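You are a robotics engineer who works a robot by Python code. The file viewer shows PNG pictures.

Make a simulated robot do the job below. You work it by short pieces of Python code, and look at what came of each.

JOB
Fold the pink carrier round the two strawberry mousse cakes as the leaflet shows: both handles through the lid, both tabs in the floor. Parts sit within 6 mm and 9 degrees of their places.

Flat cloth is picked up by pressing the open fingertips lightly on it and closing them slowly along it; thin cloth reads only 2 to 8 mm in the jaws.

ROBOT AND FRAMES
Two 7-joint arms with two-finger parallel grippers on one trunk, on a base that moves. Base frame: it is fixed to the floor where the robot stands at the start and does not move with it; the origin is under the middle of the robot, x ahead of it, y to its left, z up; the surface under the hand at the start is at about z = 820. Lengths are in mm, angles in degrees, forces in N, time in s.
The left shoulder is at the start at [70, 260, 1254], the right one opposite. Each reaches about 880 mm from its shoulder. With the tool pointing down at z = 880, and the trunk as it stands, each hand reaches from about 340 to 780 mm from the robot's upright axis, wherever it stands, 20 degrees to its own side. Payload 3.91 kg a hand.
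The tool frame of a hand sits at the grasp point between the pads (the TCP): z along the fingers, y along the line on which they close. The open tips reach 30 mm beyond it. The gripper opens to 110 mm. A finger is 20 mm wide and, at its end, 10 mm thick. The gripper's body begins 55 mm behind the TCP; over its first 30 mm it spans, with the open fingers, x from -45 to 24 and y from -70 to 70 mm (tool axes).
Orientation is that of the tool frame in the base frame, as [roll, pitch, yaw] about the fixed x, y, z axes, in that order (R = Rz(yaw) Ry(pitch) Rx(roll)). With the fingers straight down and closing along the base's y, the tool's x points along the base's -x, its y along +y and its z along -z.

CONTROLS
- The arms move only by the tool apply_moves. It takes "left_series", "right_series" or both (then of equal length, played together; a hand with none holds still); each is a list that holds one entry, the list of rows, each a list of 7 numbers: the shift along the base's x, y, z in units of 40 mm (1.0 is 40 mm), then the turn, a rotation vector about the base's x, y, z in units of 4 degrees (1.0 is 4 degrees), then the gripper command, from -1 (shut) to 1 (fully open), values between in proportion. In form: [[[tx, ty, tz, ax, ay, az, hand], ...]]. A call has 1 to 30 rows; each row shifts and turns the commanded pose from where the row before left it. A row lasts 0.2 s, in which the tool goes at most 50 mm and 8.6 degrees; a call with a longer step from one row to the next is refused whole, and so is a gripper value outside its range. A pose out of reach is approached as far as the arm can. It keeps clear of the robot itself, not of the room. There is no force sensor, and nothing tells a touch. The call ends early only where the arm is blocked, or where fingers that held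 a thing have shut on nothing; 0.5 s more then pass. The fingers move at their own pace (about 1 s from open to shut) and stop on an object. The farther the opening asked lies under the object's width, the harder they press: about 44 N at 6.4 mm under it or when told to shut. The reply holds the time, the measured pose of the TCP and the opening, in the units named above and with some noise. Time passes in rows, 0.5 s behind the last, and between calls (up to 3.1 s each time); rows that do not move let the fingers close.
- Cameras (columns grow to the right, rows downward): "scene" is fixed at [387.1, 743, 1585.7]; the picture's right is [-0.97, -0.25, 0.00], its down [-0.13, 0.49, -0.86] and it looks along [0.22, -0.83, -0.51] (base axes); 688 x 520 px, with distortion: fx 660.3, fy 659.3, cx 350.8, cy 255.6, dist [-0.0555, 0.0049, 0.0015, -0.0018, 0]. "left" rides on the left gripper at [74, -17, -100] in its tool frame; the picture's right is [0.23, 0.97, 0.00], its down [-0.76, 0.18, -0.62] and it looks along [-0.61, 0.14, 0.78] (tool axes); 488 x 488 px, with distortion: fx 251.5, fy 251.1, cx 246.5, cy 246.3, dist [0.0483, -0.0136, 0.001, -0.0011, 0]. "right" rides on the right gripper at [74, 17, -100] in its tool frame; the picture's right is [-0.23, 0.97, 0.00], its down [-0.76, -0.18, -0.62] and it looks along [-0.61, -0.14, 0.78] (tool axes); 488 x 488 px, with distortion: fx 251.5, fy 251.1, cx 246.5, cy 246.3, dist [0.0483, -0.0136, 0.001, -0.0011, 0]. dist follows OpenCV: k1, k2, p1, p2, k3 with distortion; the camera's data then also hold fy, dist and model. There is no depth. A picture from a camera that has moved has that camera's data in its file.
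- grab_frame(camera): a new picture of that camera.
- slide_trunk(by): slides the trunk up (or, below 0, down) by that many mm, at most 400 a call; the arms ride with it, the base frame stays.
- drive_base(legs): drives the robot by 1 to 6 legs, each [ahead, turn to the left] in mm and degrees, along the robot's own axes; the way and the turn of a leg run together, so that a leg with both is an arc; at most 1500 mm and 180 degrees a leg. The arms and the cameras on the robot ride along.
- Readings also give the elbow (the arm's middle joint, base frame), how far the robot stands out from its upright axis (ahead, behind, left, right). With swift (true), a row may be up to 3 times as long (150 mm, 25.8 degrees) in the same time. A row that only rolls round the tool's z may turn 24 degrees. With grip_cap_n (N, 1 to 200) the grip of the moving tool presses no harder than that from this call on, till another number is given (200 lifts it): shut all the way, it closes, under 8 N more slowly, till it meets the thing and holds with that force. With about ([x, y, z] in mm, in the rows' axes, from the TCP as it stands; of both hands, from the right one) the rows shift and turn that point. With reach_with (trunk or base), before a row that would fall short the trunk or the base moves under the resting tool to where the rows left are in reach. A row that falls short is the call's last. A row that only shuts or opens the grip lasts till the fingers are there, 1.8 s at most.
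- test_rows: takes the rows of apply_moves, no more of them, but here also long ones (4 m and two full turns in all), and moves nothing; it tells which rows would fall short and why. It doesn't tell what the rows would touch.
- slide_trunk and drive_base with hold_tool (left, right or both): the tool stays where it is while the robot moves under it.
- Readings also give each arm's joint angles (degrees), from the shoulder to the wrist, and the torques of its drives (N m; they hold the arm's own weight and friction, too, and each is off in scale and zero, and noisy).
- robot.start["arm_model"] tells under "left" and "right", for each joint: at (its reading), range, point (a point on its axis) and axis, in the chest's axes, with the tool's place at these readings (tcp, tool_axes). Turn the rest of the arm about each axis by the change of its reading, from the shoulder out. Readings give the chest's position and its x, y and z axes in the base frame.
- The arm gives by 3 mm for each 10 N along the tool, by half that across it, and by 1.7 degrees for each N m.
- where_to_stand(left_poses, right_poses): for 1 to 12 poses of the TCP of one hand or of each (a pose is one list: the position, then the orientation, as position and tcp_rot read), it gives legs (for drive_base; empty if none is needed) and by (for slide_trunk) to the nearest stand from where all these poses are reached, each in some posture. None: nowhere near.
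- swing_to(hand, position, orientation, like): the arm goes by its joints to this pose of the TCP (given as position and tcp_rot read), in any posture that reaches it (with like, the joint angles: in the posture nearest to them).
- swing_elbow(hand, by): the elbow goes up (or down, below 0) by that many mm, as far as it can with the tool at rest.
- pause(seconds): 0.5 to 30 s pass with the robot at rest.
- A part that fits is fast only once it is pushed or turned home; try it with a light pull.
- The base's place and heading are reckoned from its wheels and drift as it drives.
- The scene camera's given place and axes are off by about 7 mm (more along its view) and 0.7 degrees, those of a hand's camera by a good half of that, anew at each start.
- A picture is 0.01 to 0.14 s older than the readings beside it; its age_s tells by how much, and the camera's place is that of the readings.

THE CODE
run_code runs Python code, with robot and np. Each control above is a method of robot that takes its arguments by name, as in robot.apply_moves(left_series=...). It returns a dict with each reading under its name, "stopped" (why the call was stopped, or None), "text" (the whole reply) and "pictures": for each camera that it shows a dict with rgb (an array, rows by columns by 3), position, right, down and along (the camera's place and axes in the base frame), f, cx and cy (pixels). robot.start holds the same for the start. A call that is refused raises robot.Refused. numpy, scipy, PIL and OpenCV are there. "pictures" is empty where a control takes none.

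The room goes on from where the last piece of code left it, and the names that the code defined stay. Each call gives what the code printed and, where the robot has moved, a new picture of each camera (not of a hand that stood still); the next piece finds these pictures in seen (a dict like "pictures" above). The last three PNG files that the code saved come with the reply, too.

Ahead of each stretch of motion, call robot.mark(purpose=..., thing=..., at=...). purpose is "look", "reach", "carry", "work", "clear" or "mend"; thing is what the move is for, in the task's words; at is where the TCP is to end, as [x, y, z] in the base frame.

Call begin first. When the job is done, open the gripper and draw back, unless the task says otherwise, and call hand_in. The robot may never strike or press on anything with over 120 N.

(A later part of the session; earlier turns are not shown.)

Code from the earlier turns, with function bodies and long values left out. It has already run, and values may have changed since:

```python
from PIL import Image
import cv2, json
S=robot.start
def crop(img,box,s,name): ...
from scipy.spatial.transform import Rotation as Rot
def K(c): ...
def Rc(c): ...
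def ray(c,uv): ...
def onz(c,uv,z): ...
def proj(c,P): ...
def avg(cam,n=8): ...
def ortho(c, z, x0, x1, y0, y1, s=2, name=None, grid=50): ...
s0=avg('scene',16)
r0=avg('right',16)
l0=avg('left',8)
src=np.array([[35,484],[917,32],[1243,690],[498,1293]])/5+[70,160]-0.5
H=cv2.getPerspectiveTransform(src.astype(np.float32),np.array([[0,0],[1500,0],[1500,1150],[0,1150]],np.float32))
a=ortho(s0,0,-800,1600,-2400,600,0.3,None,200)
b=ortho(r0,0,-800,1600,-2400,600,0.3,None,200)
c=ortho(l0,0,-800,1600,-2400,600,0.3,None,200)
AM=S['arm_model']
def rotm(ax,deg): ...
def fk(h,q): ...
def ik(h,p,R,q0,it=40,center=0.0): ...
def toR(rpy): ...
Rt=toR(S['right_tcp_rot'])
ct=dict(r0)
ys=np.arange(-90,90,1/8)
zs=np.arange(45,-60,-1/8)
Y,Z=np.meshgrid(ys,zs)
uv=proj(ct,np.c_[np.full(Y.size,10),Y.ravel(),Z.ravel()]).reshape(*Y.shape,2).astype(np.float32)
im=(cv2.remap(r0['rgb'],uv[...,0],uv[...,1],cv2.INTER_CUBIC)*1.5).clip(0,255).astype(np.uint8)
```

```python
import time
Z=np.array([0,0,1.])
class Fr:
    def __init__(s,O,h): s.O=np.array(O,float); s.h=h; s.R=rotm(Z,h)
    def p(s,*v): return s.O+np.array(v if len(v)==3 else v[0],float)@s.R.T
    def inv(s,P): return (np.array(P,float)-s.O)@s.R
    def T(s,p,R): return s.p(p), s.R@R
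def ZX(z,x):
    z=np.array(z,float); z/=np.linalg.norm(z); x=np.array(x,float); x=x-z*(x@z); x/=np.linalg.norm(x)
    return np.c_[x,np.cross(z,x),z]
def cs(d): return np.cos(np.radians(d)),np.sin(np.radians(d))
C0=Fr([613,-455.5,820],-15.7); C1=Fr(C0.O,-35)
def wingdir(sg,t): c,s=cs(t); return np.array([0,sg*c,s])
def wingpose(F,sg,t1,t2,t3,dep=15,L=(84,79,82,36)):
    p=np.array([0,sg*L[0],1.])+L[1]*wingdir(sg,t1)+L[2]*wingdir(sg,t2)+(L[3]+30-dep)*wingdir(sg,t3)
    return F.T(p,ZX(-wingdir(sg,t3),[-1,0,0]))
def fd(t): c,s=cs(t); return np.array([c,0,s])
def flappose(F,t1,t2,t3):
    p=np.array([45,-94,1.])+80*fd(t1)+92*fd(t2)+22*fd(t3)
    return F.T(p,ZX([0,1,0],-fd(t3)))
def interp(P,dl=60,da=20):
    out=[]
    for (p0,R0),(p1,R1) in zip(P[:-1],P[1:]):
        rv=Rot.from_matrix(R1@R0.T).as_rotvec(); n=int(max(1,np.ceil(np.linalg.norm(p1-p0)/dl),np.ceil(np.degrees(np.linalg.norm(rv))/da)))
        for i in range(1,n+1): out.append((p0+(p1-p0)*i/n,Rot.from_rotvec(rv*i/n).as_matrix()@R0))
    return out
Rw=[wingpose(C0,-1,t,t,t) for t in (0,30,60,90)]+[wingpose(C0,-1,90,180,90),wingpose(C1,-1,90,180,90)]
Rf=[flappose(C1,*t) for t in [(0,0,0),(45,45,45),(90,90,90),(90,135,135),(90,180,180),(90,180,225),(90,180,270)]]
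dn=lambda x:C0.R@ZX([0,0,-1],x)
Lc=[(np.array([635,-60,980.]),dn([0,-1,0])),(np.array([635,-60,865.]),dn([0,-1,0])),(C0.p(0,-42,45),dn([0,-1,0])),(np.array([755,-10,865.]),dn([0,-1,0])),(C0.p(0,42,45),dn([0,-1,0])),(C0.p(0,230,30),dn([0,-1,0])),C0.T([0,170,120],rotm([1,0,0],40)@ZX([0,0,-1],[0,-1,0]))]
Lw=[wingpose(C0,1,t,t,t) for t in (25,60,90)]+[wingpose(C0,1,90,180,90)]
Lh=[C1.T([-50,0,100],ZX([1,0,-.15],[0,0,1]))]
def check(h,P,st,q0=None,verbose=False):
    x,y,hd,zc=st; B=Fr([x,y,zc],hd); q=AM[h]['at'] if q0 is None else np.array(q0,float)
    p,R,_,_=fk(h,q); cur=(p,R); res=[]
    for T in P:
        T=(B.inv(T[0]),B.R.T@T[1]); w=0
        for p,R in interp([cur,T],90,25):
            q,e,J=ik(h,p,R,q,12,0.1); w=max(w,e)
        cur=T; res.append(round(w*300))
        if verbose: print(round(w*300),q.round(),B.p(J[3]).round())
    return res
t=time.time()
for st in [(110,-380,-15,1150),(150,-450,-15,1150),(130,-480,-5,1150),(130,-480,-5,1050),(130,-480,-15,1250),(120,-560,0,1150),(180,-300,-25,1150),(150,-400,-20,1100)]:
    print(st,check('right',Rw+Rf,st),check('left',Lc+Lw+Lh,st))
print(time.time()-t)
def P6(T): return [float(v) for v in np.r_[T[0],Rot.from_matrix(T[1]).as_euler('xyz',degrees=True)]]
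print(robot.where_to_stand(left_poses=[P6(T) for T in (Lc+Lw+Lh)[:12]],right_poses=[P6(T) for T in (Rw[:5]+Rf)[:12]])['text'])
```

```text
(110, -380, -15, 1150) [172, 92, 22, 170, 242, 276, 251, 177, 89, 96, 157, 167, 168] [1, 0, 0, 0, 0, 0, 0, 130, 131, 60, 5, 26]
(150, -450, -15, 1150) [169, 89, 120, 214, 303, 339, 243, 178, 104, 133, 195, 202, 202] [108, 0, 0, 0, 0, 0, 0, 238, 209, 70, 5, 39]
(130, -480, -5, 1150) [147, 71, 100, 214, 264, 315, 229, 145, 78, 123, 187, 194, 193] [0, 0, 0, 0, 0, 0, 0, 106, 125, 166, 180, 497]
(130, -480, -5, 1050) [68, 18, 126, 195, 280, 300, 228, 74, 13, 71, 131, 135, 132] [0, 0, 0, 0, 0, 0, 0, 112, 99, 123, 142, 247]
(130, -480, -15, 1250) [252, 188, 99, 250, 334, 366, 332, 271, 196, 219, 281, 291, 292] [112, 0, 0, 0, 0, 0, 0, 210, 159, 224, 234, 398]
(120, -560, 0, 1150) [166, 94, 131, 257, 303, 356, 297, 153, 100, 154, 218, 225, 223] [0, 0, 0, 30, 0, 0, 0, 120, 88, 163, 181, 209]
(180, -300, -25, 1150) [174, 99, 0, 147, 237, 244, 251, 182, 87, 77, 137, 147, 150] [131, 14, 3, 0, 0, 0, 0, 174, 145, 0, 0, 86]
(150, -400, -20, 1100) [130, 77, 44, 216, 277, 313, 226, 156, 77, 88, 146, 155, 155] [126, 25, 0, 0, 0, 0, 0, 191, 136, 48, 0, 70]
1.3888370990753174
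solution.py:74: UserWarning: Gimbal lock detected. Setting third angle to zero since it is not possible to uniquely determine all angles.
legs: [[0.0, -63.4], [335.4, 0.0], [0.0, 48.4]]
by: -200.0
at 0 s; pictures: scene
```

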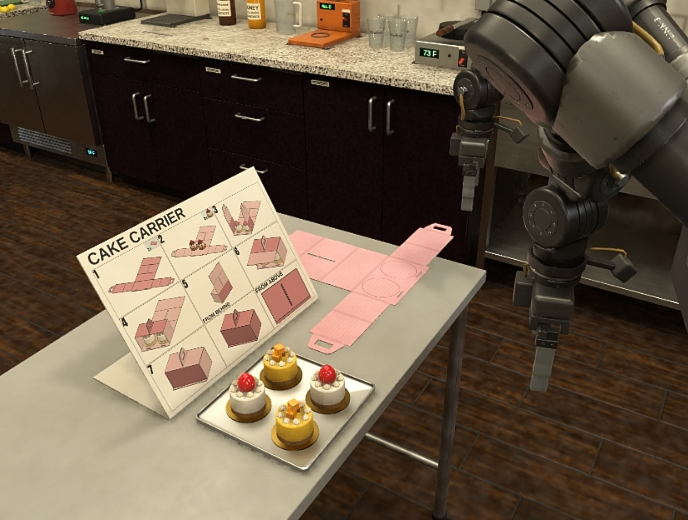

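```python
import warnings; warnings.filterwarnings('ignore')
def fkv(h,Q):
    m=AM[h]; N=len(Q); R=np.tile(np.eye(3),(N,1,1)); t=np.zeros((N,3)); P=[];A=[]
    for i in range(7):
        p=m['point'][i]; ax=m['axis'][i]/np.linalg.norm(m['axis'][i]); P.append(R@p+t); A.append(R@ax)
        Kx=np.array([[0,-ax[2],ax[1]],[ax[2],0,-ax[0]],[-ax[1],ax[0],0]]); th=np.radians(Q[:,i]-m['at'][i])[:,None,None]
        Ri=np.eye(3)+np.sin(th)*Kx+(1-np.cos(th))*(Kx@Kx)
        t=np.einsum('nij,nj->ni',R,p-Ri@p)+t; R=R@Ri
    return R@m['tcp']+t,R@m['tool_axes'].T,np.stack(P,1),np.stack(A,1)
rng=np.random.default_rng(0)
def ikall(h,p,R,N=150,it=30):
    lo=AM[h]['range'][:,0]+2; hi=AM[h]['range'][:,1]-2
    Q=rng.uniform(lo,hi,(N,7))
    for k in range(it):
        pp,RR,P,A=fkv(h,Q)
        e=np.c_[(p-pp)/300,Rot.from_matrix(R@RR.transpose(0,2,1)).as_rotvec()]
        J=np.concatenate([np.cross(A,pp[:,None]-P)/300,A],2).transpose(0,2,1)
        dq=np.einsum('nji,nj->ni',J,np.linalg.solve(J@J.transpose(0,2,1)+2e-3*np.eye(6),e[...,None])[...,0])
        dq*=np.minimum(1,0.6/np.abs(dq).max(1))[:,None]
        Q=Q+np.degrees(dq); Q[:,6]=(Q[:,6]+180)%360-180; Q[:,:6]=np.clip(Q[:,:6],lo[:6],hi[:6])
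    ok=np.linalg.norm(e,axis=1)<5e-3
    return Q[ok],P[ok]
def show(h,PP,st):
    x,y,hd,zc=st; B=Fr([x,y,zc],hd); r=AM[h]['range']
    for T in PP:
        Q,P=ikall(h,B.inv(T[0]),B.R.T@T[1])
        if not len(Q): print('none'); continue
        mg=np.minimum(Q-r[:,0],r[:,1]-Q)[:,:6].min(1); i=mg.argmax()
        print(len(Q),'marg',mg[i].round(),Q[i].round(),'elb',P[i,3].round(),'ez',P[:,3,2].min().round(),P[:,3,2].max().round())
np.set_printoptions(suppress=True,linewidth=160)
for st in [(150,-300,-15,1050),(120,-420,-12,1050)]:
    print(st); show('right',Rw+Rf,st); print(); show('left',Lc+Lw+Lh,st)
```

```text
(150, -300, -15, 1050)
70 marg 48.0 [ 44.  65. -59.  87. -33.  67. 132.] elb [ 211. -591. -120.] ez -183.0 -45.0
69 marg 38.0 [ 97.  70. -94. 106. -43.  46. 149.] elb [ 228. -605.   17.] ez -89.0 197.0
70 marg 27.0 [ 128.   48. -110.  111.  -57.   38.  167.] elb [ 294. -521.  162.] ez 89.0 297.0
34 marg 22.0 [ 143.   11. -125.  101.  -58.   47.  179.] elb [ 312. -304.  289.] ez 239.0 325.0
16 marg 22.0 [ 128.    3. -115.   98.  -62.   35. -174.] elb [ 376. -249.  225.] ez 174.0 289.0
22 marg 25.0 [ 130.    2. -117.   98.  -59.   36. -154.] elb [ 371. -246.  231.] ez 174.0 289.0
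54 marg 65.0 [ 62.  42. -80.  69.   0.  45. 158.] elb [ 339. -490. -137.] ez -207.0 -78.0
59 marg 50.0 [ 54.  45. -41.  94. -34.  25. 109.] elb [ 310. -515. -148.] ez -225.0 57.0
79 marg 18.0 [ 39.  31.  -3. 126. -64.   3.  79.] elb [ 300. -452. -233.] ez -254.0 171.0
66 marg 3.0 [ 68.  62. -80. 141.   0.  -8.  31.] elb [ 260. -581.  -71.] ez -269.0 124.0
54 marg 3.0 [ 43.  59. -71. 141.   0.  -8. -31.] elb [ 228. -569. -153.] ez -335.0 -14.0
74 marg 6.0 [ 43.  59. -73. 138.   2.  -5. -78.] elb [ 227. -569. -156.] ez -357.0 -23.0
83 marg 9.0 [  39.   58.  -67.  135.   -2.   -2. -123.] elb [ 221. -566. -166.] ez -356.0 -20.0

52 marg 11.0 [ 150.   47. -134.  125.  -73.   33. -113.] elb [225. 523. 226.] ez 196.0 333.0
52 marg 13.0 [ 130.   52. -128.  130.  -71.   14. -109.] elb [274. 546. 145.] ez 103.0 268.0
25 marg 11.0 [ 112.  -12. -108.   81.  -71.   25.  -87.] elb [410. 153. 130.] ez 99.0 181.0
59 marg 18.0 [124.  -5. 128. 102.  50.  26. -95.] elb [395. 250. 196.] ez 102.0 234.0
22 marg 20.0 [ 122.   -3. -122.   98.  -52.   27.  -80.] elb [397. 216. 187.] ez 102.0 238.0
27 marg 21.0 [ 119.   25. -122.  113.  -63.   17.  -96.] elb [388. 398. 155.] ez 91.0 222.0
12 marg 6.0 [ 133.  -17. -137.   95.  -77.   42.  -99.] elb [346. 129. 225.] ez 219.0 238.0
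72 marg 37.0 [ 75.  64. -70. 107. -46.  41. 149.] elb [256. 589. -40.] ez -137.0 170.0
54 marg 30.0 [ 131.   39. -117.  111.  -45.   37.  176.] elb [314. 476. 195.] ez 85.0 282.0
26 marg 21.0 [ 143.    2. -126.   96.  -51.   50. -176.] elb [310. 247. 294.] ez 238.0 321.0
27 marg 17.0 [ 126.   -6. -112.   88.  -65.   37. -175.] elb [377. 193. 213.] ez 172.0 276.0
53 marg 4.0 [  88.    9. -110.  140.   -8. -111.  -66.] elb [448. 289. -23.] ez -310.0 140.0
(120, -420, -12, 1050)
78 marg 42.0 [ 27.  55. -33. 102. -41.  45. 135.] elb [ 200. -558. -195.] ez -276.0 -25.0
78 marg 26.0 [ 66.  59. -50. 118. -57.  26. 161.] elb [ 275. -572.  -71.] ez -144.0 204.0
45 marg 30.0 [ 123.   38. -101.  114.  -54.   29. -175.] elb [ 341. -467.  167.] ez 81.0 281.0
27 marg 21.0 [ 141.   -2. -120.   91.  -56.   50. -172.] elb [ 321. -222.  282.] ez 237.0 317.0
34 marg 12.0 [ 124.  -11. -109.   80.  -70.   37. -174.] elb [ 378. -157.  197.] ez 170.0 260.0
24 marg 12.0 [ 124.  -11. -108.   80.  -71.   37. -155.] elb [ 379. -157.  195.] ez 170.0 263.0
71 marg 60.0 [ 61.  37. -80.  77.   2.  29. 156.] elb [ 353. -462. -152.] ez -260.0 -53.0
72 marg 44.0 [ 49.  32. -34. 100. -39.   6. 107.] elb [ 336. -449. -194.] ez -252.0 71.0
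66 marg 15.0 [ 44.  21. -18. 129. -60. -17.  81.] elb [ 337. -389. -237.] ez -262.0 127.0
51 marg 3.0 [ 70.  42. -84. 141.   2. -31.  27.] elb [ 356. -489.  -99.] ez -274.0 74.0
68 marg 4.0 [ 45.  38. -75. 140.   2. -29. -39.] elb [ 298. -469. -220.] ez -361.0 -39.0
78 marg 7.0 [ 41.  38. -72. 137.   1. -26. -85.] elb [ 284. -471. -232.] ez -365.0 -48.0
72 marg 9.0 [  40.   39.  -70.  135.   -1.  -22. -129.] elb [ 279. -475. -232.] ez -364.0 -42.0

67 marg 18.0 [ 146.   -3.  129.  114.   37.   39. -114.] elb [296. 264. 305.] ez 198.0 329.0
56 marg 21.0 [ -37.  125.   26.  116.  -63.   18. -134.] elb [229. 561. 168.] ez 103.0 269.0
24 marg 22.0 [ 123.   -1. -124.  101.  -50.   27.  -82.] elb [395. 226. 193.] ez 102.0 240.0
55 marg 24.0 [118.   7. 123.  83.  57.  32. -95.] elb [405. 335. 161.] ez 99.0 207.0
39 marg 23.0 [ 119.   13. -118.  107.  -61.   21.  -91.] elb [405. 317. 170.] ez 103.0 242.0
32 marg 18.0 [ 122.   36. -129.  110.  -64.   17. -114.] elb [353. 463. 151.] ez 90.0 214.0
15 marg 4.0 [ 132.   -2. -137.  105.  -80.   29. -103.] elb [367. 224. 234.] ez 230.0 250.0
77 marg 40.0 [ 100.   67. -105.   91.  -44.   61.  136.] elb [247. 596.  22.] ez -51.0 127.0
67 marg 23.0 [ 135.   46. -124.  104.  -53.   46.  156.] elb [281. 517. 184.] ez 105.0 288.0
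25 marg 22.0 [ 142.   15. -125.  101.  -62.   45.  168.] elb [313. 333. 282.] ez 239.0 321.0
20 marg 23.0 [ 134.    5. -124.  103.  -52.   37. -177.] elb [355. 269. 250.] ez 175.0 292.0
none
at 0 s; pictures: none, as the robot has not moved
```

```python
flipx=lambda T:(T[0],T[1]@rotm(Z,180))
for st in [(90,-390,-8,1080),(70,-400,-5,1080)]:
    print(st); show('right',[flipx(T) for T in Rw]+Rf,st); print(); show('left',Lc+[flipx(T) for T in Lw]+Lh,st)
```

```text
(90, -390, -8, 1080)
75 marg 51.0 [ 30.  60. -44.  93. -32.  53. -47.] elb [ 193. -577. -168.] ez -254.0 -51.0
79 marg 32.0 [ 67.  66. -60. 112. -51.  30. -27.] elb [ 239. -596.  -54.] ez -148.0 186.0
70 marg 31.0 [ 124.   43. -110.  113.  -52.   28.   -1.] elb [ 321. -499.  155.] ez 58.0 274.0
21 marg 11.0 [ 143.    0. -136.   95.  -40.   49.   13.] elb [ 316. -242.  288.] ez 214.0 301.0
23 marg 16.0 [ 120.   -4. -113.   82.  -68.   33.    5.] elb [ 399. -203.  180.] ez 146.0 246.0
21 marg 15.0 [ 128.   -8. -127.   87.  -49.   40.   33.] elb [ 373. -186.  217.] ez 146.0 247.0
63 marg 62.0 [ 60.  39. -84.  67.   9.  37. 160.] elb [ 345. -472. -153.] ez -235.0 -95.0
67 marg 50.0 [ 49.  41. -39.  94. -32.  15. 106.] elb [ 312. -491. -179.] ez -253.0 42.0
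63 marg 19.0 [ 37.  27. -11. 125. -58. -10.  73.] elb [ 299. -424. -254.] ez -281.0 123.0
73 marg 7.0 [ 56.  50. -70. 137.  -3. -22.  24.] elb [ 297. -529. -141.] ez -322.0 45.0
65 marg 9.0 [ 37.  46. -68. 135.   2. -19. -40.] elb [ 252. -511. -219.] ez -367.0 -50.0
79 marg 11.0 [ 35.  46. -67. 133.   1. -16. -86.] elb [ 244. -510. -226.] ez -370.0 -58.0
72 marg 14.0 [   9.   14.   -6.  130.  -58.  -14. -132.] elb [ 158. -349. -358.] ez -368.0 -54.0

67 marg 13.0 [ 138.   -8.  134.  107.   43.   37. -103.] elb [336. 229. 269.] ez 174.0 291.0
68 marg 13.0 [ 120.   50. -128.  106.  -71.   14. -136.] elb [306. 535. 115.] ez 77.0 220.0
33 marg 15.0 [ 110.   -8. -114.   80.  -67.   24.  -98.] elb [422. 178. 117.] ez 73.0 190.0
35 marg 20.0 [111.   4. 127.  70.  60.  33. -83.] elb [427. 309. 120.] ez 70.0 156.0
24 marg 20.0 [ 118.    0. -127.   92.  -52.   26.  -96.] elb [413. 236. 160.] ez 75.0 200.0
30 marg 21.0 [ 113.   25. -125.   96.  -63.   18. -119.] elb [402. 397. 123.] ez 62.0 173.0
21 marg 5.0 [ 126.  -14. -142.   89.  -77.   32. -110.] elb [378. 153. 194.] ez 186.0 198.0
52 marg 41.0 [  93.   53. -102.   79.  -43.   62.  -47.] elb [323. 544.   6.] ez -50.0 66.0
39 marg 30.0 [ 123.   36. -116.   93.  -54.   44.  -28.] elb [348. 462. 162.] ez 91.0 236.0
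27 marg 19.0 [ 133.    6. -122.   88.  -65.   44.  -18.] elb [357. 271. 248.] ez 213.0 290.0
31 marg 20.0 [ 124.   -3. -120.   86.  -60.   36.   -8.] elb [390. 212. 199.] ez 147.0 249.0
67 marg 6.0 [  3. -13. -25. 138.   1. -64. 169.] elb [ 114.  163. -364.] ez -369.0 141.0
(70, -400, -5, 1080)
75 marg 51.0 [ 28.  61. -42.  93. -29.  53. -46.] elb [ 183. -582. -166.] ez -257.0 -51.0
72 marg 33.0 [ 66.  68. -58. 111. -50.  29. -26.] elb [ 229. -600.  -54.] ez -149.0 175.0
74 marg 30.0 [ 123.   45. -108.  111.  -54.   28.   -1.] elb [ 318. -507.  147.] ez 58.0 275.0
29 marg 17.0 [ 133.    7. -119.   89.  -67.   42.    1.] elb [ 359. -278.  245.] ez 214.0 295.0
35 marg 19.0 [ 123.   -4. -120.   81.  -62.   37.    7.] elb [ 394. -205.  191.] ez 145.0 239.0
38 marg 19.0 [ 122.   -4. -118.   81.  -65.   36.   25.] elb [ 397. -207.  186.] ez 145.0 239.0
73 marg 63.0 [ 60.  40. -84.  66.  11.  36. 161.] elb [ 340. -479. -152.] ez -232.0 -98.0
63 marg 51.0 [ 48.  41. -37.  93. -32.  14. 105.] elb [ 306. -495. -181.] ez -252.0 40.0
81 marg 20.0 [ 36.  25.  -6. 124. -61. -12.  72.] elb [ 299. -414. -261.] ez -280.0 128.0
68 marg 8.0 [ 62.  52. -79. 136.   4. -22.  23.] elb [ 300. -538. -117.] ez -321.0 46.0
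73 marg 10.0 [ 36.  46. -65. 134.   2. -20. -40.] elb [ 247. -512. -222.] ez -367.0 -47.0
77 marg 12.0 [  8.   4.   5. 132. -72. -17. -87.] elb [ 156. -287. -369.] ez -369.0 -55.0
76 marg 15.0 [   9.    7.    3.  129.  -68.  -15. -133.] elb [ 159. -307. -366.] ez -368.0 -52.0

47 marg 13.0 [134. -10. 132.  98.  51.  38. -96.] elb [357. 220. 245.] ez 173.0 272.0
59 marg 13.0 [ 117.   44. -127.   97.  -71.   17. -141.] elb [335. 507. 114.] ez 76.0 203.0
39 marg 12.0 [ 108.  -11. -112.   71.  -71.   25. -107.] elb [421. 158. 101.] ez 71.0 176.0
38 marg 16.0 [108.   6. 131.  54.  63.  39. -74.] elb [431. 325.  96.] ez 61.0 124.0
32 marg 22.0 [ 112.   -1. -120.   83.  -62.   26. -106.] elb [425. 227. 129.] ez 74.0 186.0
39 marg 18.0 [ 110.   21. -123.   86.  -66.   21. -126.] elb [416. 370. 111.] ez 61.0 163.0
12 marg 4.0 [ 123.  -16. -143.   79.  -79.   31. -118.] elb [384. 138. 175.] ez 171.0 178.0
50 marg 40.0 [  95.   44. -107.   68.  -43.   69.  -50.] elb [361. 503.  14.] ez -12.0 46.0
39 marg 29.0 [ 121.   30. -118.   84.  -54.   48.  -33.] elb [369. 426. 164.] ez 104.0 218.0
29 marg 20.0 [ 132.    1. -126.   79.  -64.   48.  -25.] elb [363. 240. 241.] ez 209.0 274.0
25 marg 17.0 [ 121.   -6. -117.   77.  -67.   36.  -17.] elb [398. 192. 178.] ez 144.0 234.0
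72 marg 11.0 [  11.   -4.  -29.  133.   -2.  -63. -176.] elb [ 166.  221. -365.] ez -365.0 132.0
at 0 s; pictures: none, as the robot has not moved
```

```python
robot.mark(purpose='reach',thing='strawberry mousse cakes and pink carrier',at=[410,-415,1058])
r=robot.drive_base(legs=[[0,-76.2],[394,0],[0,67.2]]); print(r['text']); last=r
```

```text
time_s: 9.1
left_position: [411.8, -416.7, 1058.4]
left_tcp_rot: [180.0, 0.1, 170.9]
left_finger_gap: 110.0
left_joint angles: [128.8, -5.6, -114.1, 131.6, -44.7, 12.6, -136.1]
left_joint torques: [16.91, 5.35, 4.6, -2.42, 0.24, -0.04, -0.23]
left_elbow: [494.9, -250.3, 1477.5]
right_position: [475.5, -911.2, 1065.0]
right_tcp_rot: [-180.0, -0.1, 170.8]
right_finger_gap: 110.0
right_joint angles: [-37.0, 133.6, 17.2, 111.5, -51.6, 21.4, 139.9]
right_joint torques: [14.08, 12.86, 5.48, -2.6, -0.24, 0.24, 0.17]
right_elbow: [266.2, -949.1, 1450.7]
trunk travel left (down, up): [-764.0, 176.0]
robot x, y, heading: [99.5, -385.5, -8.9]
stands out: [510.0, 284.0, 323.0, 611.0]
chest position: [98.1, -385.8, 1253.5]
chest axes: [[0.9873, -0.1589, -0.0003], [0.1589, 0.9873, -0.0001], [0.0003, 0.0, 1.0]]
at 9 s; pictures: scene, right, left
```

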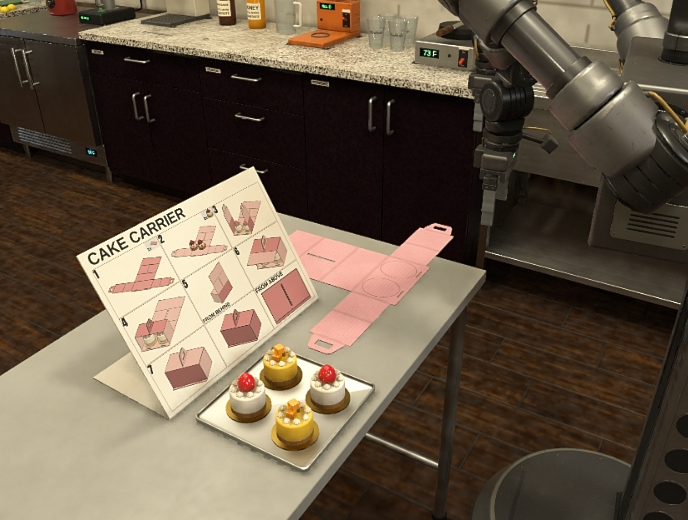

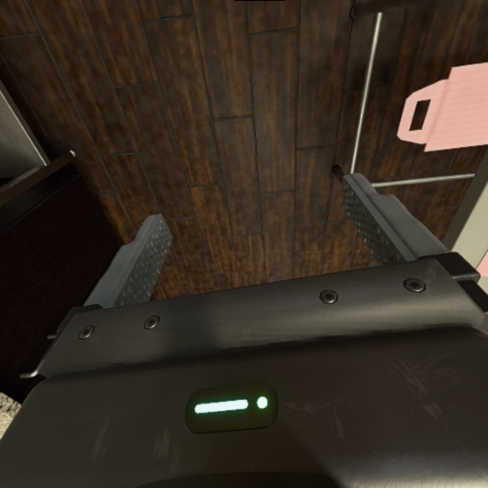

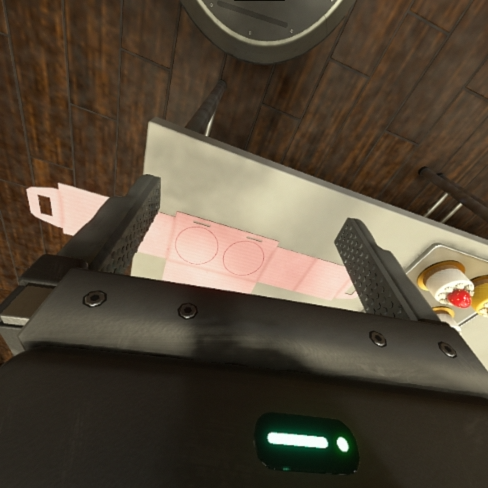

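```python
views={}
def snap(cam,name,n=6):
    c=avg(cam,n)
    if cam!='scene':
        c['tcp']=np.array(last[cam+'_position']); c['R']=toR(last[cam+'_tcp_rot']); c['gap']=last[cam+'_finger_gap']
    c['cam']=cam; views[name]=c; return c
l1=snap('left','l1',12); r1=snap('right','r1',12)
for c in (l1,r1): print(c['R'].T@(c['position']-c['tcp']), (Rc(c)@c['R']).round(4))
ortho(l1,820,350,800,-780,50,1.7,'o1.png')
ortho(r1,820,350,800,-780,-400,1.7,'o2.png')
crop(l1['rgb'],(0,100,488,350),3.5,'l.png')
def meas(h): return np.array(last[h+'_position'],float),toR(last[h+'_tcp_rot'])
cmd={h:meas(h) for h in ('left','right')}; grip={'left':110.,'right':110.}
def ang(R0,R1): return np.degrees(np.linalg.norm(Rot.from_matrix(R1@R0.T).as_rotvec()))
def plan(h,W,v=40,w=7,ease=True):
    # W: list of (p,R[,gap]); polyline resampled evenly in 'time'
    P=[(cmd[h][0],cmd[h][1],grip[h])]
    for T in W: P.append((np.array(T[0],float),T[1],T[2] if len(T)>2 else P[-1][2]))
    d=[max(np.linalg.norm(b[0]-a[0])/v,ang(a[1],b[1])/w,1e-6) for a,b in zip(P[:-1],P[1:])]
    cum=np.r_[0,np.cumsum(d)]; n=int(np.ceil(cum[-1]+(1 if ease and cum[-1]>1 else 0)))
    wt=np.ones(n)
    if ease and n>2: wt[0]=wt[-1]=0.5
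    out=[]
    for s in np.cumsum(wt)/wt.sum()*cum[-1]:
        i=min(np.searchsorted(cum,s-1e-9)-1,len(d)-1); f=(s-cum[i])/d[i]; a,b=P[i],P[i+1]
        out.append((a[0]+(b[0]-a[0])*f,Rot.from_rotvec(Rot.from_matrix(b[1]@a[1].T).as_rotvec()*f).as_matrix()@a[1],a[2]+(b[2]-a[2])*f))
    return out
def rows(h,path):
    p,R=cmd[h]; o=[]
    for q,Q,g in path:
        o.append([float(x) for x in np.r_[(q-p)/40,np.degrees(Rot.from_matrix(Q@R.T).as_rotvec())/4,np.clip(g/55-1,-1,1)]]); p,R=q,Q
    return o
def rep(hs=('left','right')):
    for h in hs:
        p,R=meas(h); print(h,'t',last['time_s'],'p',p,'err',(p-cmd[h][0]).round(1),np.degrees(Rot.from_matrix(R@cmd[h][1].T).as_rotvec()).round(1),'gap',last[h+'_finger_gap'],'q',np.round(last[h+'_joint angles']),'elb',np.round(last[h+'_elbow']),'chest',last['chest position'][2])
def run(left=None,right=None,test=False,**kw):
    global last
    PP={h:list(p) for h,p in (('left',left),('right',right)) if p}
    n=max(len(p) for p in PP.values())
    for h in PP: PP[h]+= [PP[h][-1]]*(n-len(PP[h]))
    if test:
        k=int(np.ceil(n/30)); idx=list(range(n-1,-1,-k))[::-1]
        t=robot.test_rows(**{h+'_series':[rows(h,[p[i] for i in idx])] for h,p in PP.items()}); print(n,'rows:',t['text']); return t
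    for i in range(0,n,30):
        r=robot.apply_moves(**{h+'_series':[rows(h,p[i:i+30])] for h,p in PP.items()},**kw); last=r
        for h,p in PP.items(): e=p[i:i+30][-1]; cmd[h]=(e[0],e[1]); grip[h]=e[2]
        if r['stopped']:
            print('STOPPED',r['stopped'],r['text'][:400]); rep(PP)
            for h in PP: cmd[h]=meas(h)
            return False
    rep(PP); return True
def setgrip(h,g,**kw): return run(**{h:[(cmd[h][0],cmd[h][1],g)]},**kw)
run(left=plan('left',[([635,-70,985],dn([0,-1,0]))]),test=True);
```

```text
[ 71.73688122 -15.77175593 -99.62535615] [[ 0.2282  0.9737  0.0003]
 [-0.762   0.1787 -0.6225]
 [-0.6061  0.1418  0.7827]]
[  73.93590355   15.70917254 -100.4711106 ] [[-0.2269  0.974  -0.001 ]
 [-0.7601 -0.1778 -0.625 ]
 [-0.6089 -0.141   0.7806]]
13 rows: every row is in reach
at 9 s; pictures: scene, o1.png, o2.png, l.png
```

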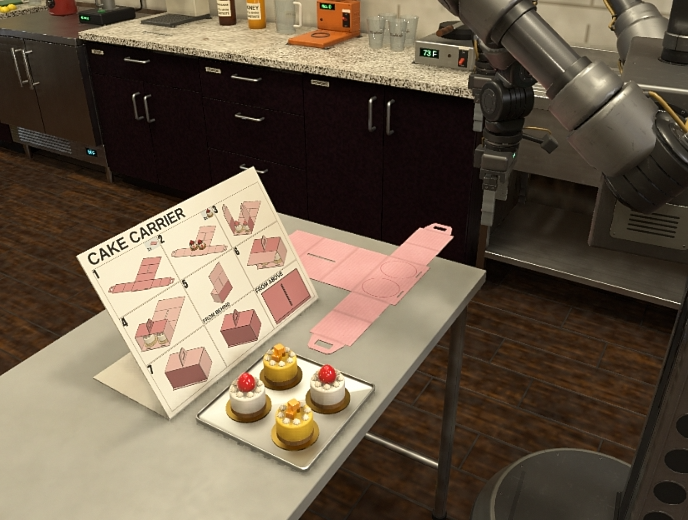

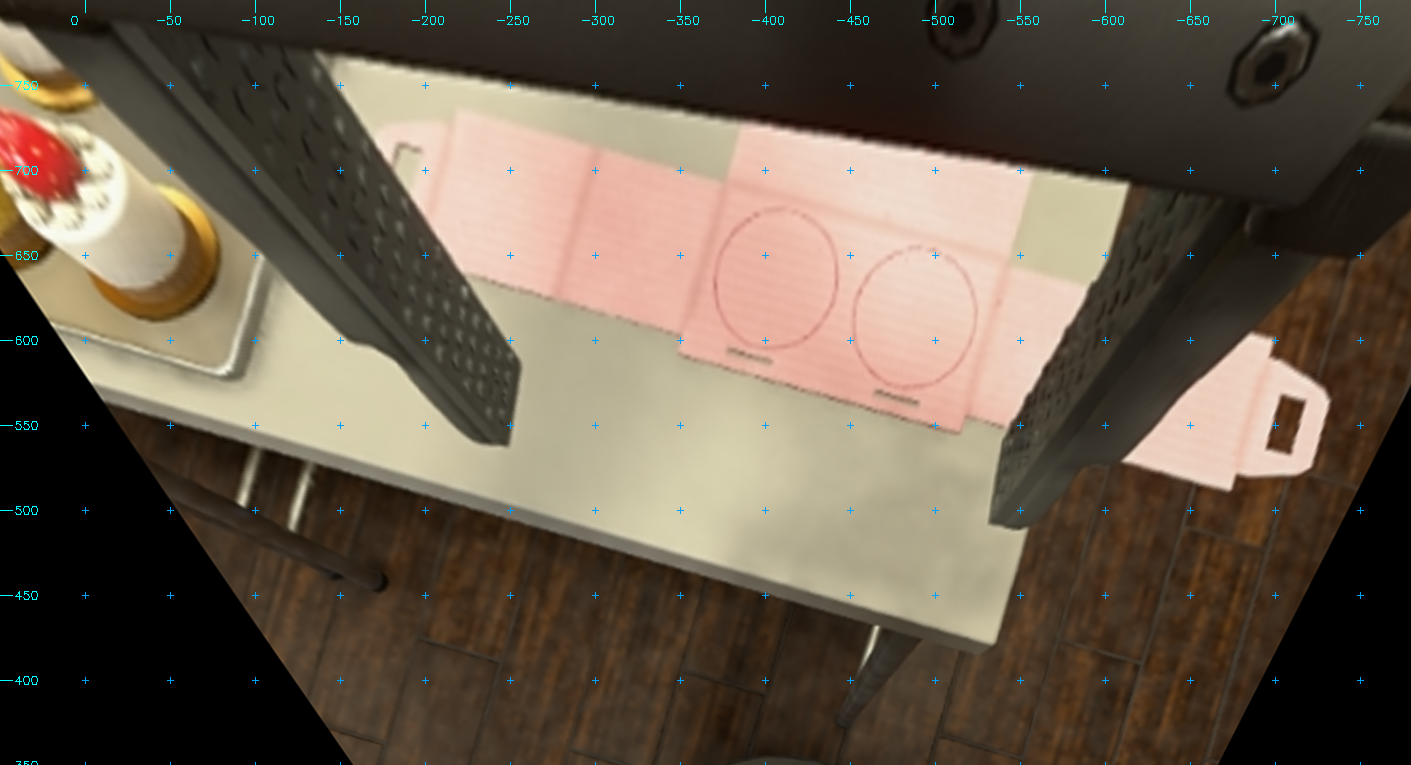

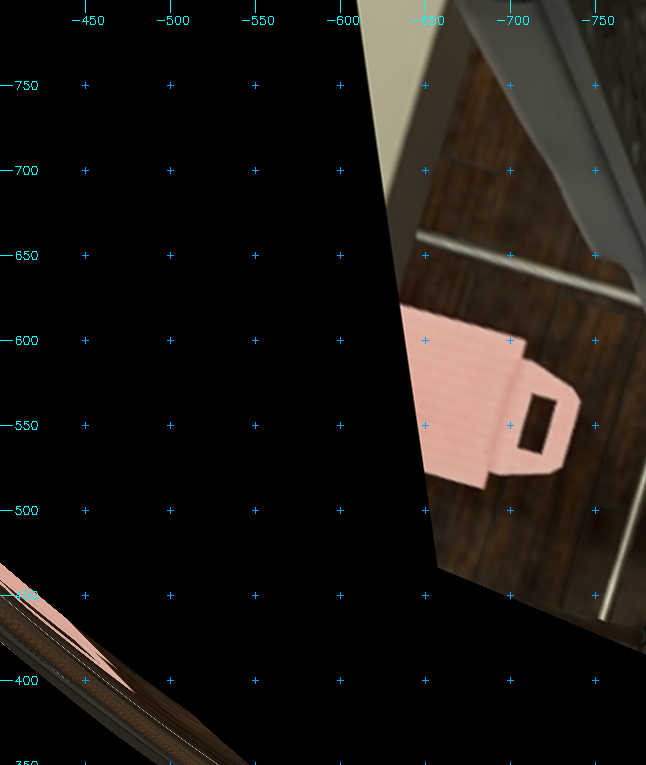

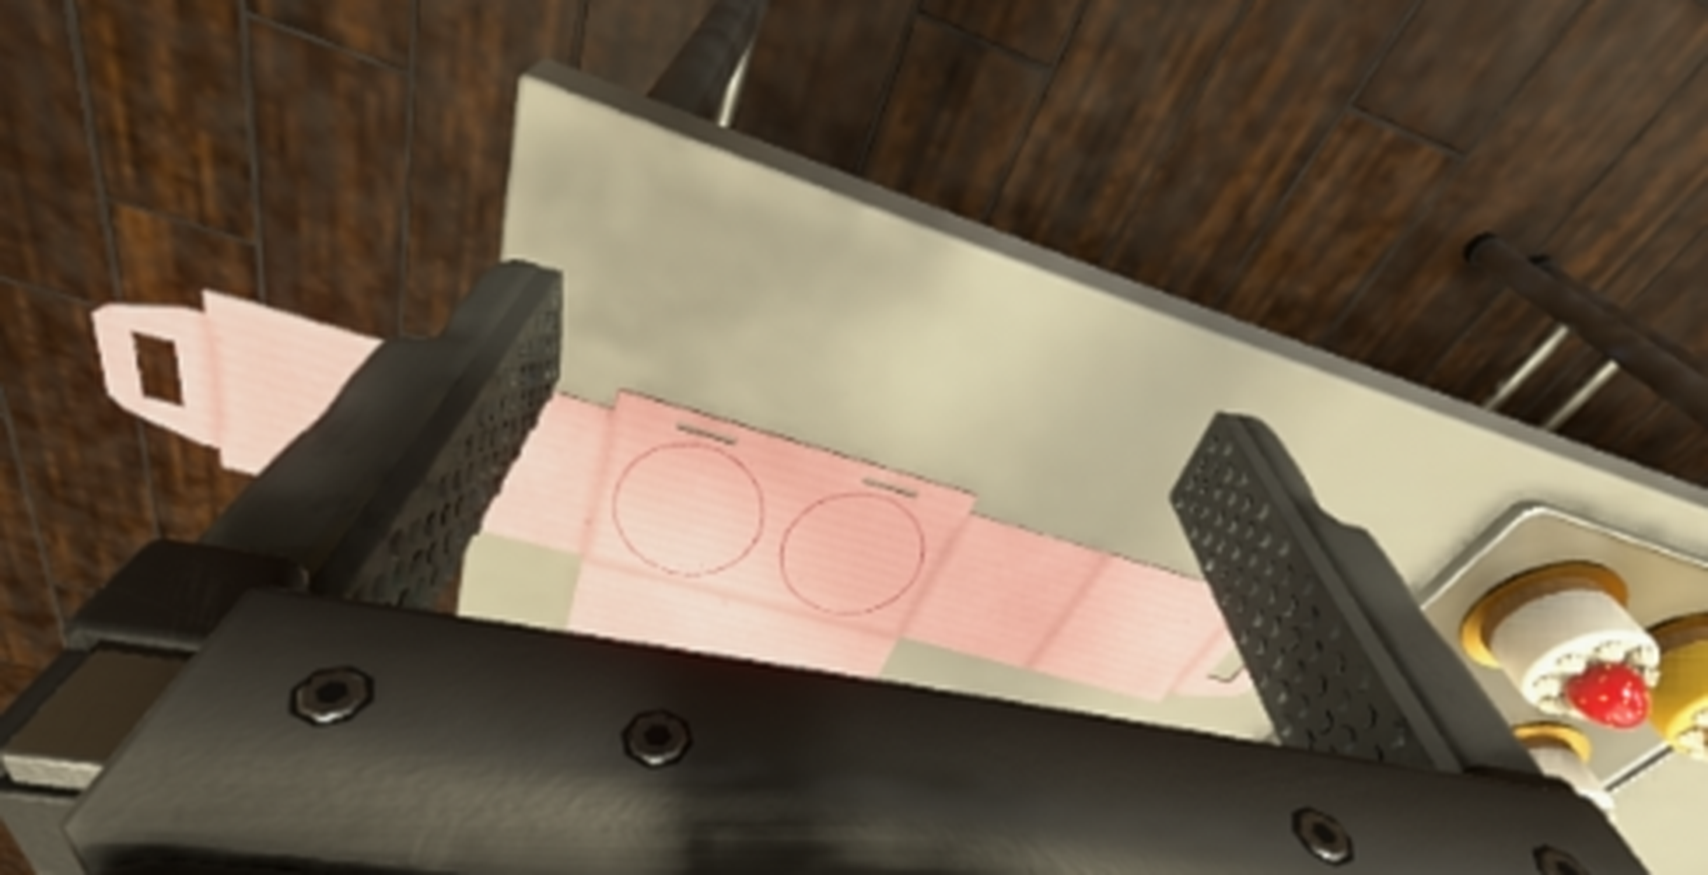

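```python
C0=Fr([624,-450,820],-15.7)
RD=dn([0,-1,0])
robot.mark(purpose='reach',thing='first strawberry mousse cake',at=[645,-48,868])
run(left=plan('left',[([560,-300,1005],rotm(Z,-20)@RD)]))
l2=snap('left','l2',8)
run(left=plan('left',[([645,-48,955],RD,90)]))
l3=snap('left','l3',8)
ortho(l2,820,450,900,-550,100,2,'o1.png')
crop(l3['rgb'],(0,0,488,350),3,'l.png')
```

```text
left t 11.8 p [ 561.3 -298.1 1006.2] err [1.3 1.9 1.2] [-0.1  0.1  0.1] gap 110.0 q [ 116.   18. -126.  121.  -55.    9. -109.] elb [ 560.  -99. 1402.] chest 1253.5
left t 14.1 p [645.6 -48.6 955.9] err [ 0.6 -0.6  0.9] [-0.3 -0.   0.1] gap 88.8 q [ 107.   54. -124.  104.  -68.    5. -139.] elb [ 488.  110. 1306.] chest 1253.5
at 14 s; pictures: scene, left, o1.png, l.png
```

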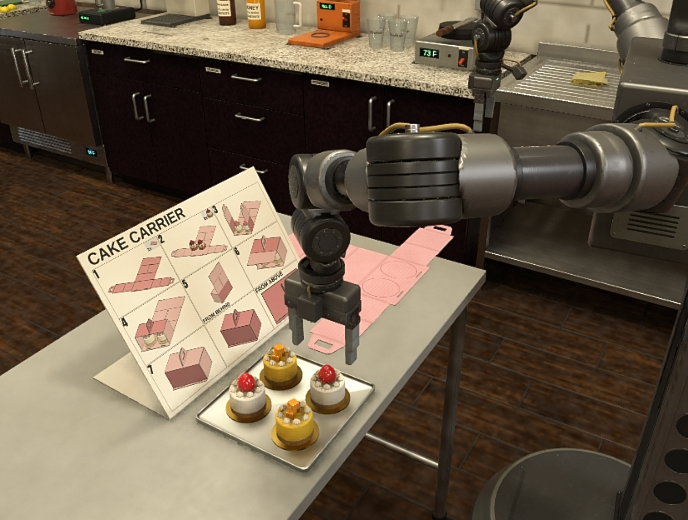

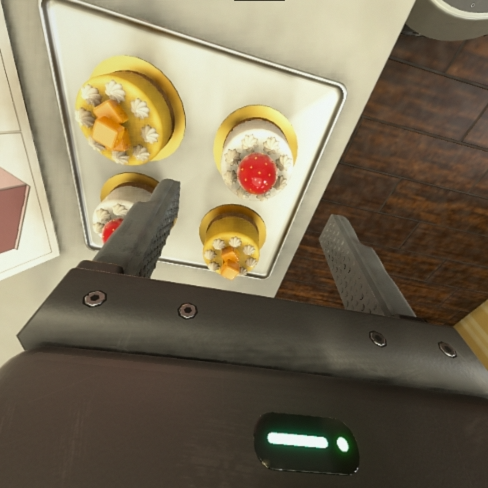

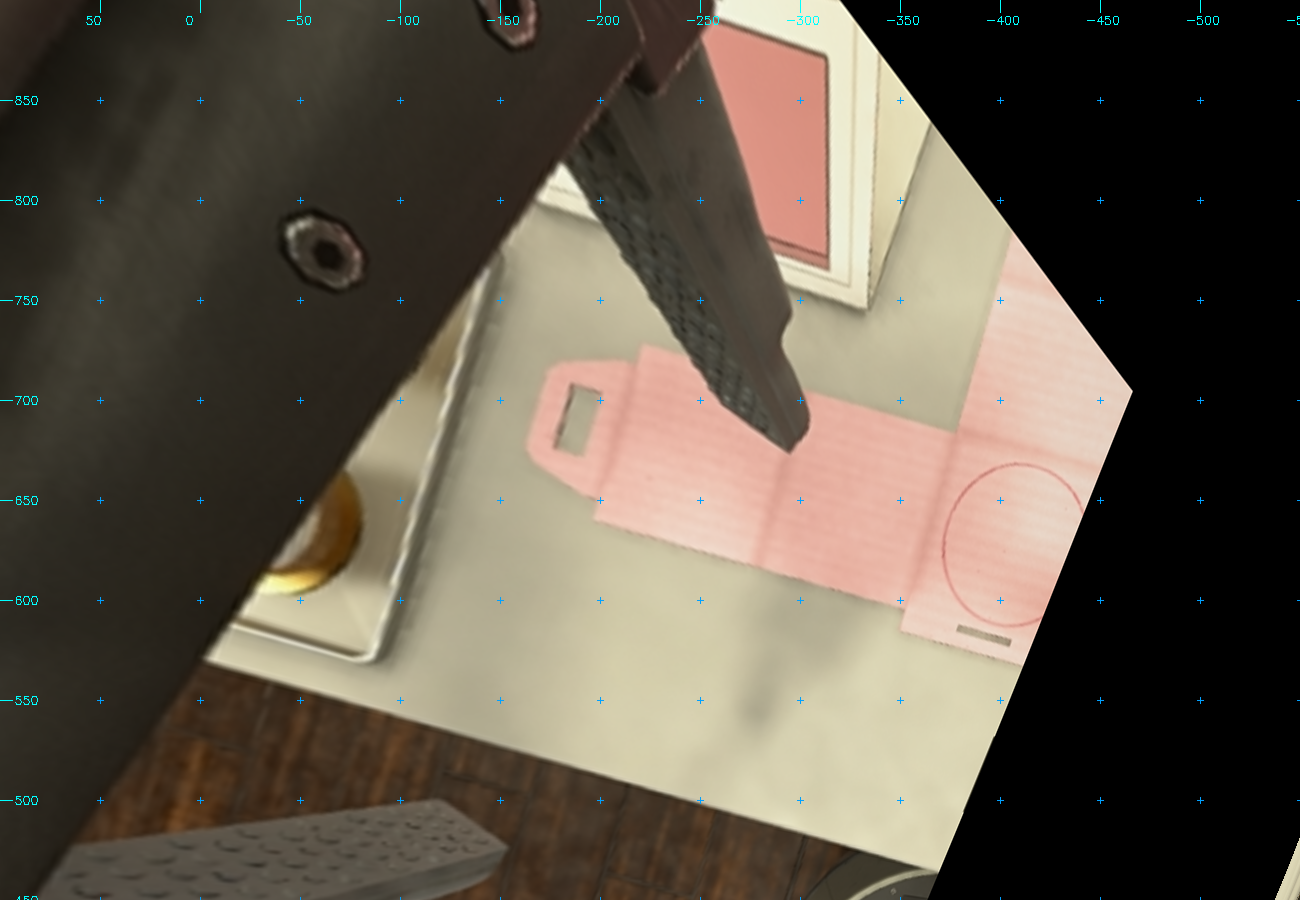

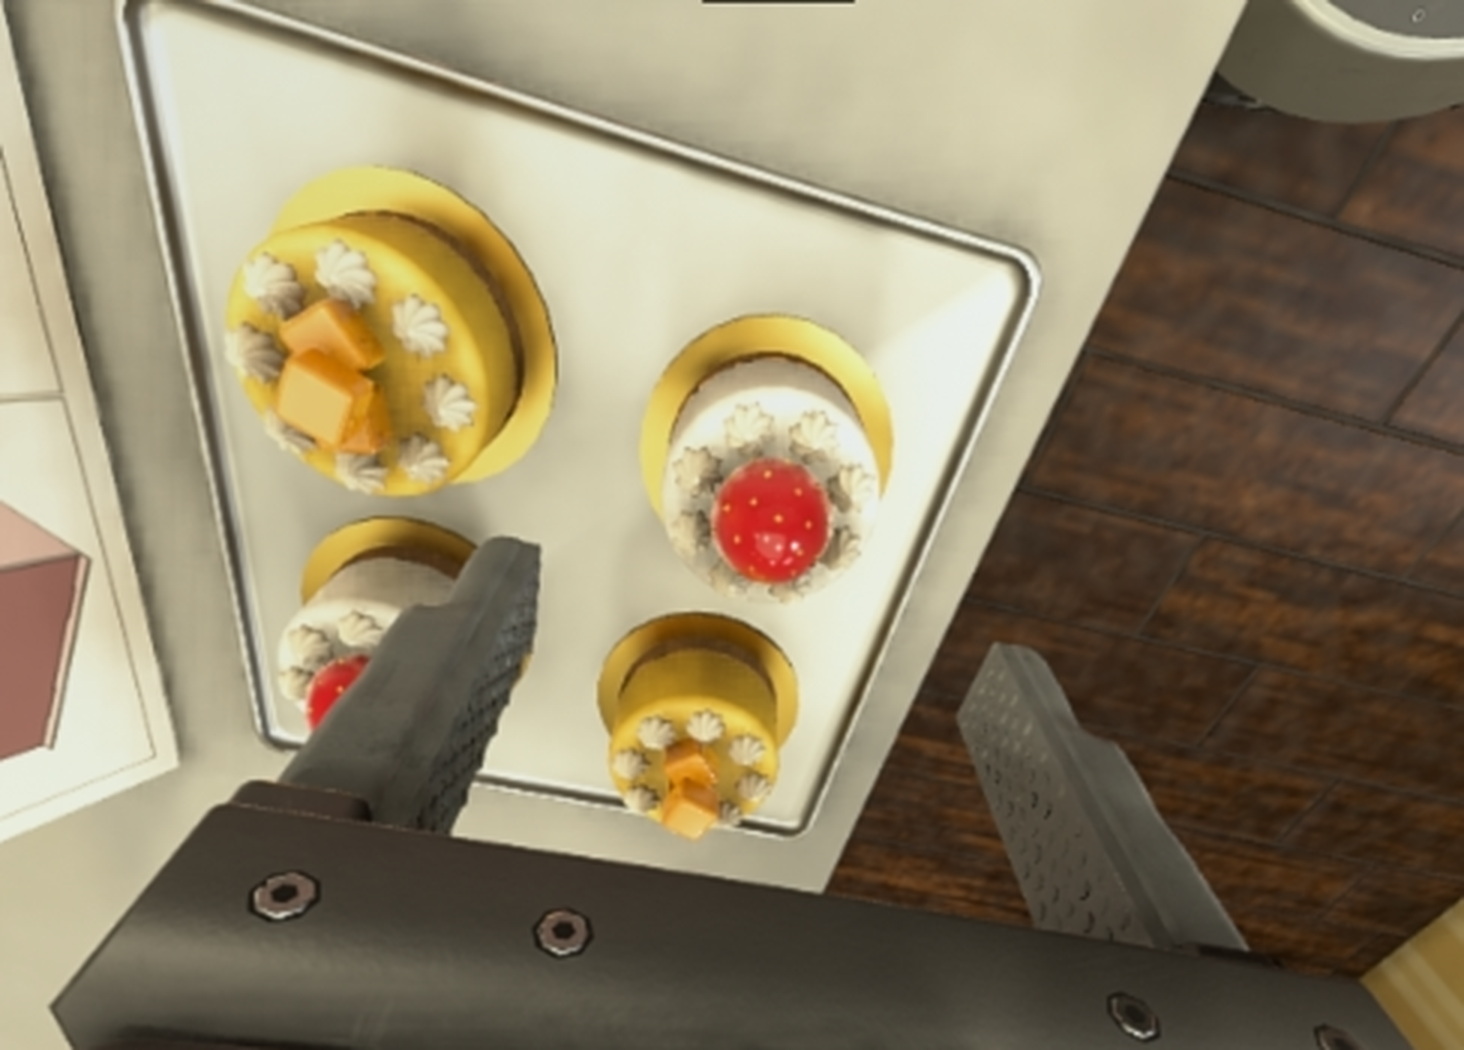

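```python
def zoom(c,box,s,gain=1.0,ticks=10):
    im=(np.asarray(c['rgb'],np.float32)*gain).clip(0,255)[box[1]:box[3],box[0]:box[2]]
    im=cv2.resize(im,None,fx=s,fy=s,interpolation=cv2.INTER_CUBIC).clip(0,255).astype(np.uint8)
    if ticks:
        for u in range(-(-box[0]//ticks)*ticks,box[2],ticks):
            cv2.putText(im,str(u),(int((u-box[0]+.5)*s)-12,12),0,0.4,(0,255,255),1)
            for v in range(-(-box[1]//ticks)*ticks,box[3],ticks):
                cv2.drawMarker(im,(int((u-box[0]+.5)*s),int((v-box[1]+.5)*s)),(0,255,255),cv2.MARKER_CROSS,4,1)
        for v in range(-(-box[1]//ticks)*ticks,box[3],ticks): cv2.putText(im,str(v),(0,int((v-box[1]+.5)*s)+4),0,0.4,(0,255,255),1)
    return im
def sv(im,n): Image.fromarray(im).save(n)
sv(np.vstack([np.hstack([zoom(l2,(130,165,180,220),10),zoom(l2,(325,205,375,260),10),zoom(l3,(150,170,200,225),10)]),np.hstack([zoom(l3,(310,205,360,260),10,1.5),zoom(r0,(135,200,185,255),10),zoom(r0,(330,165,380,220),10)])]),'f.png')
```

```text
at 14 s; pictures: f.png
```

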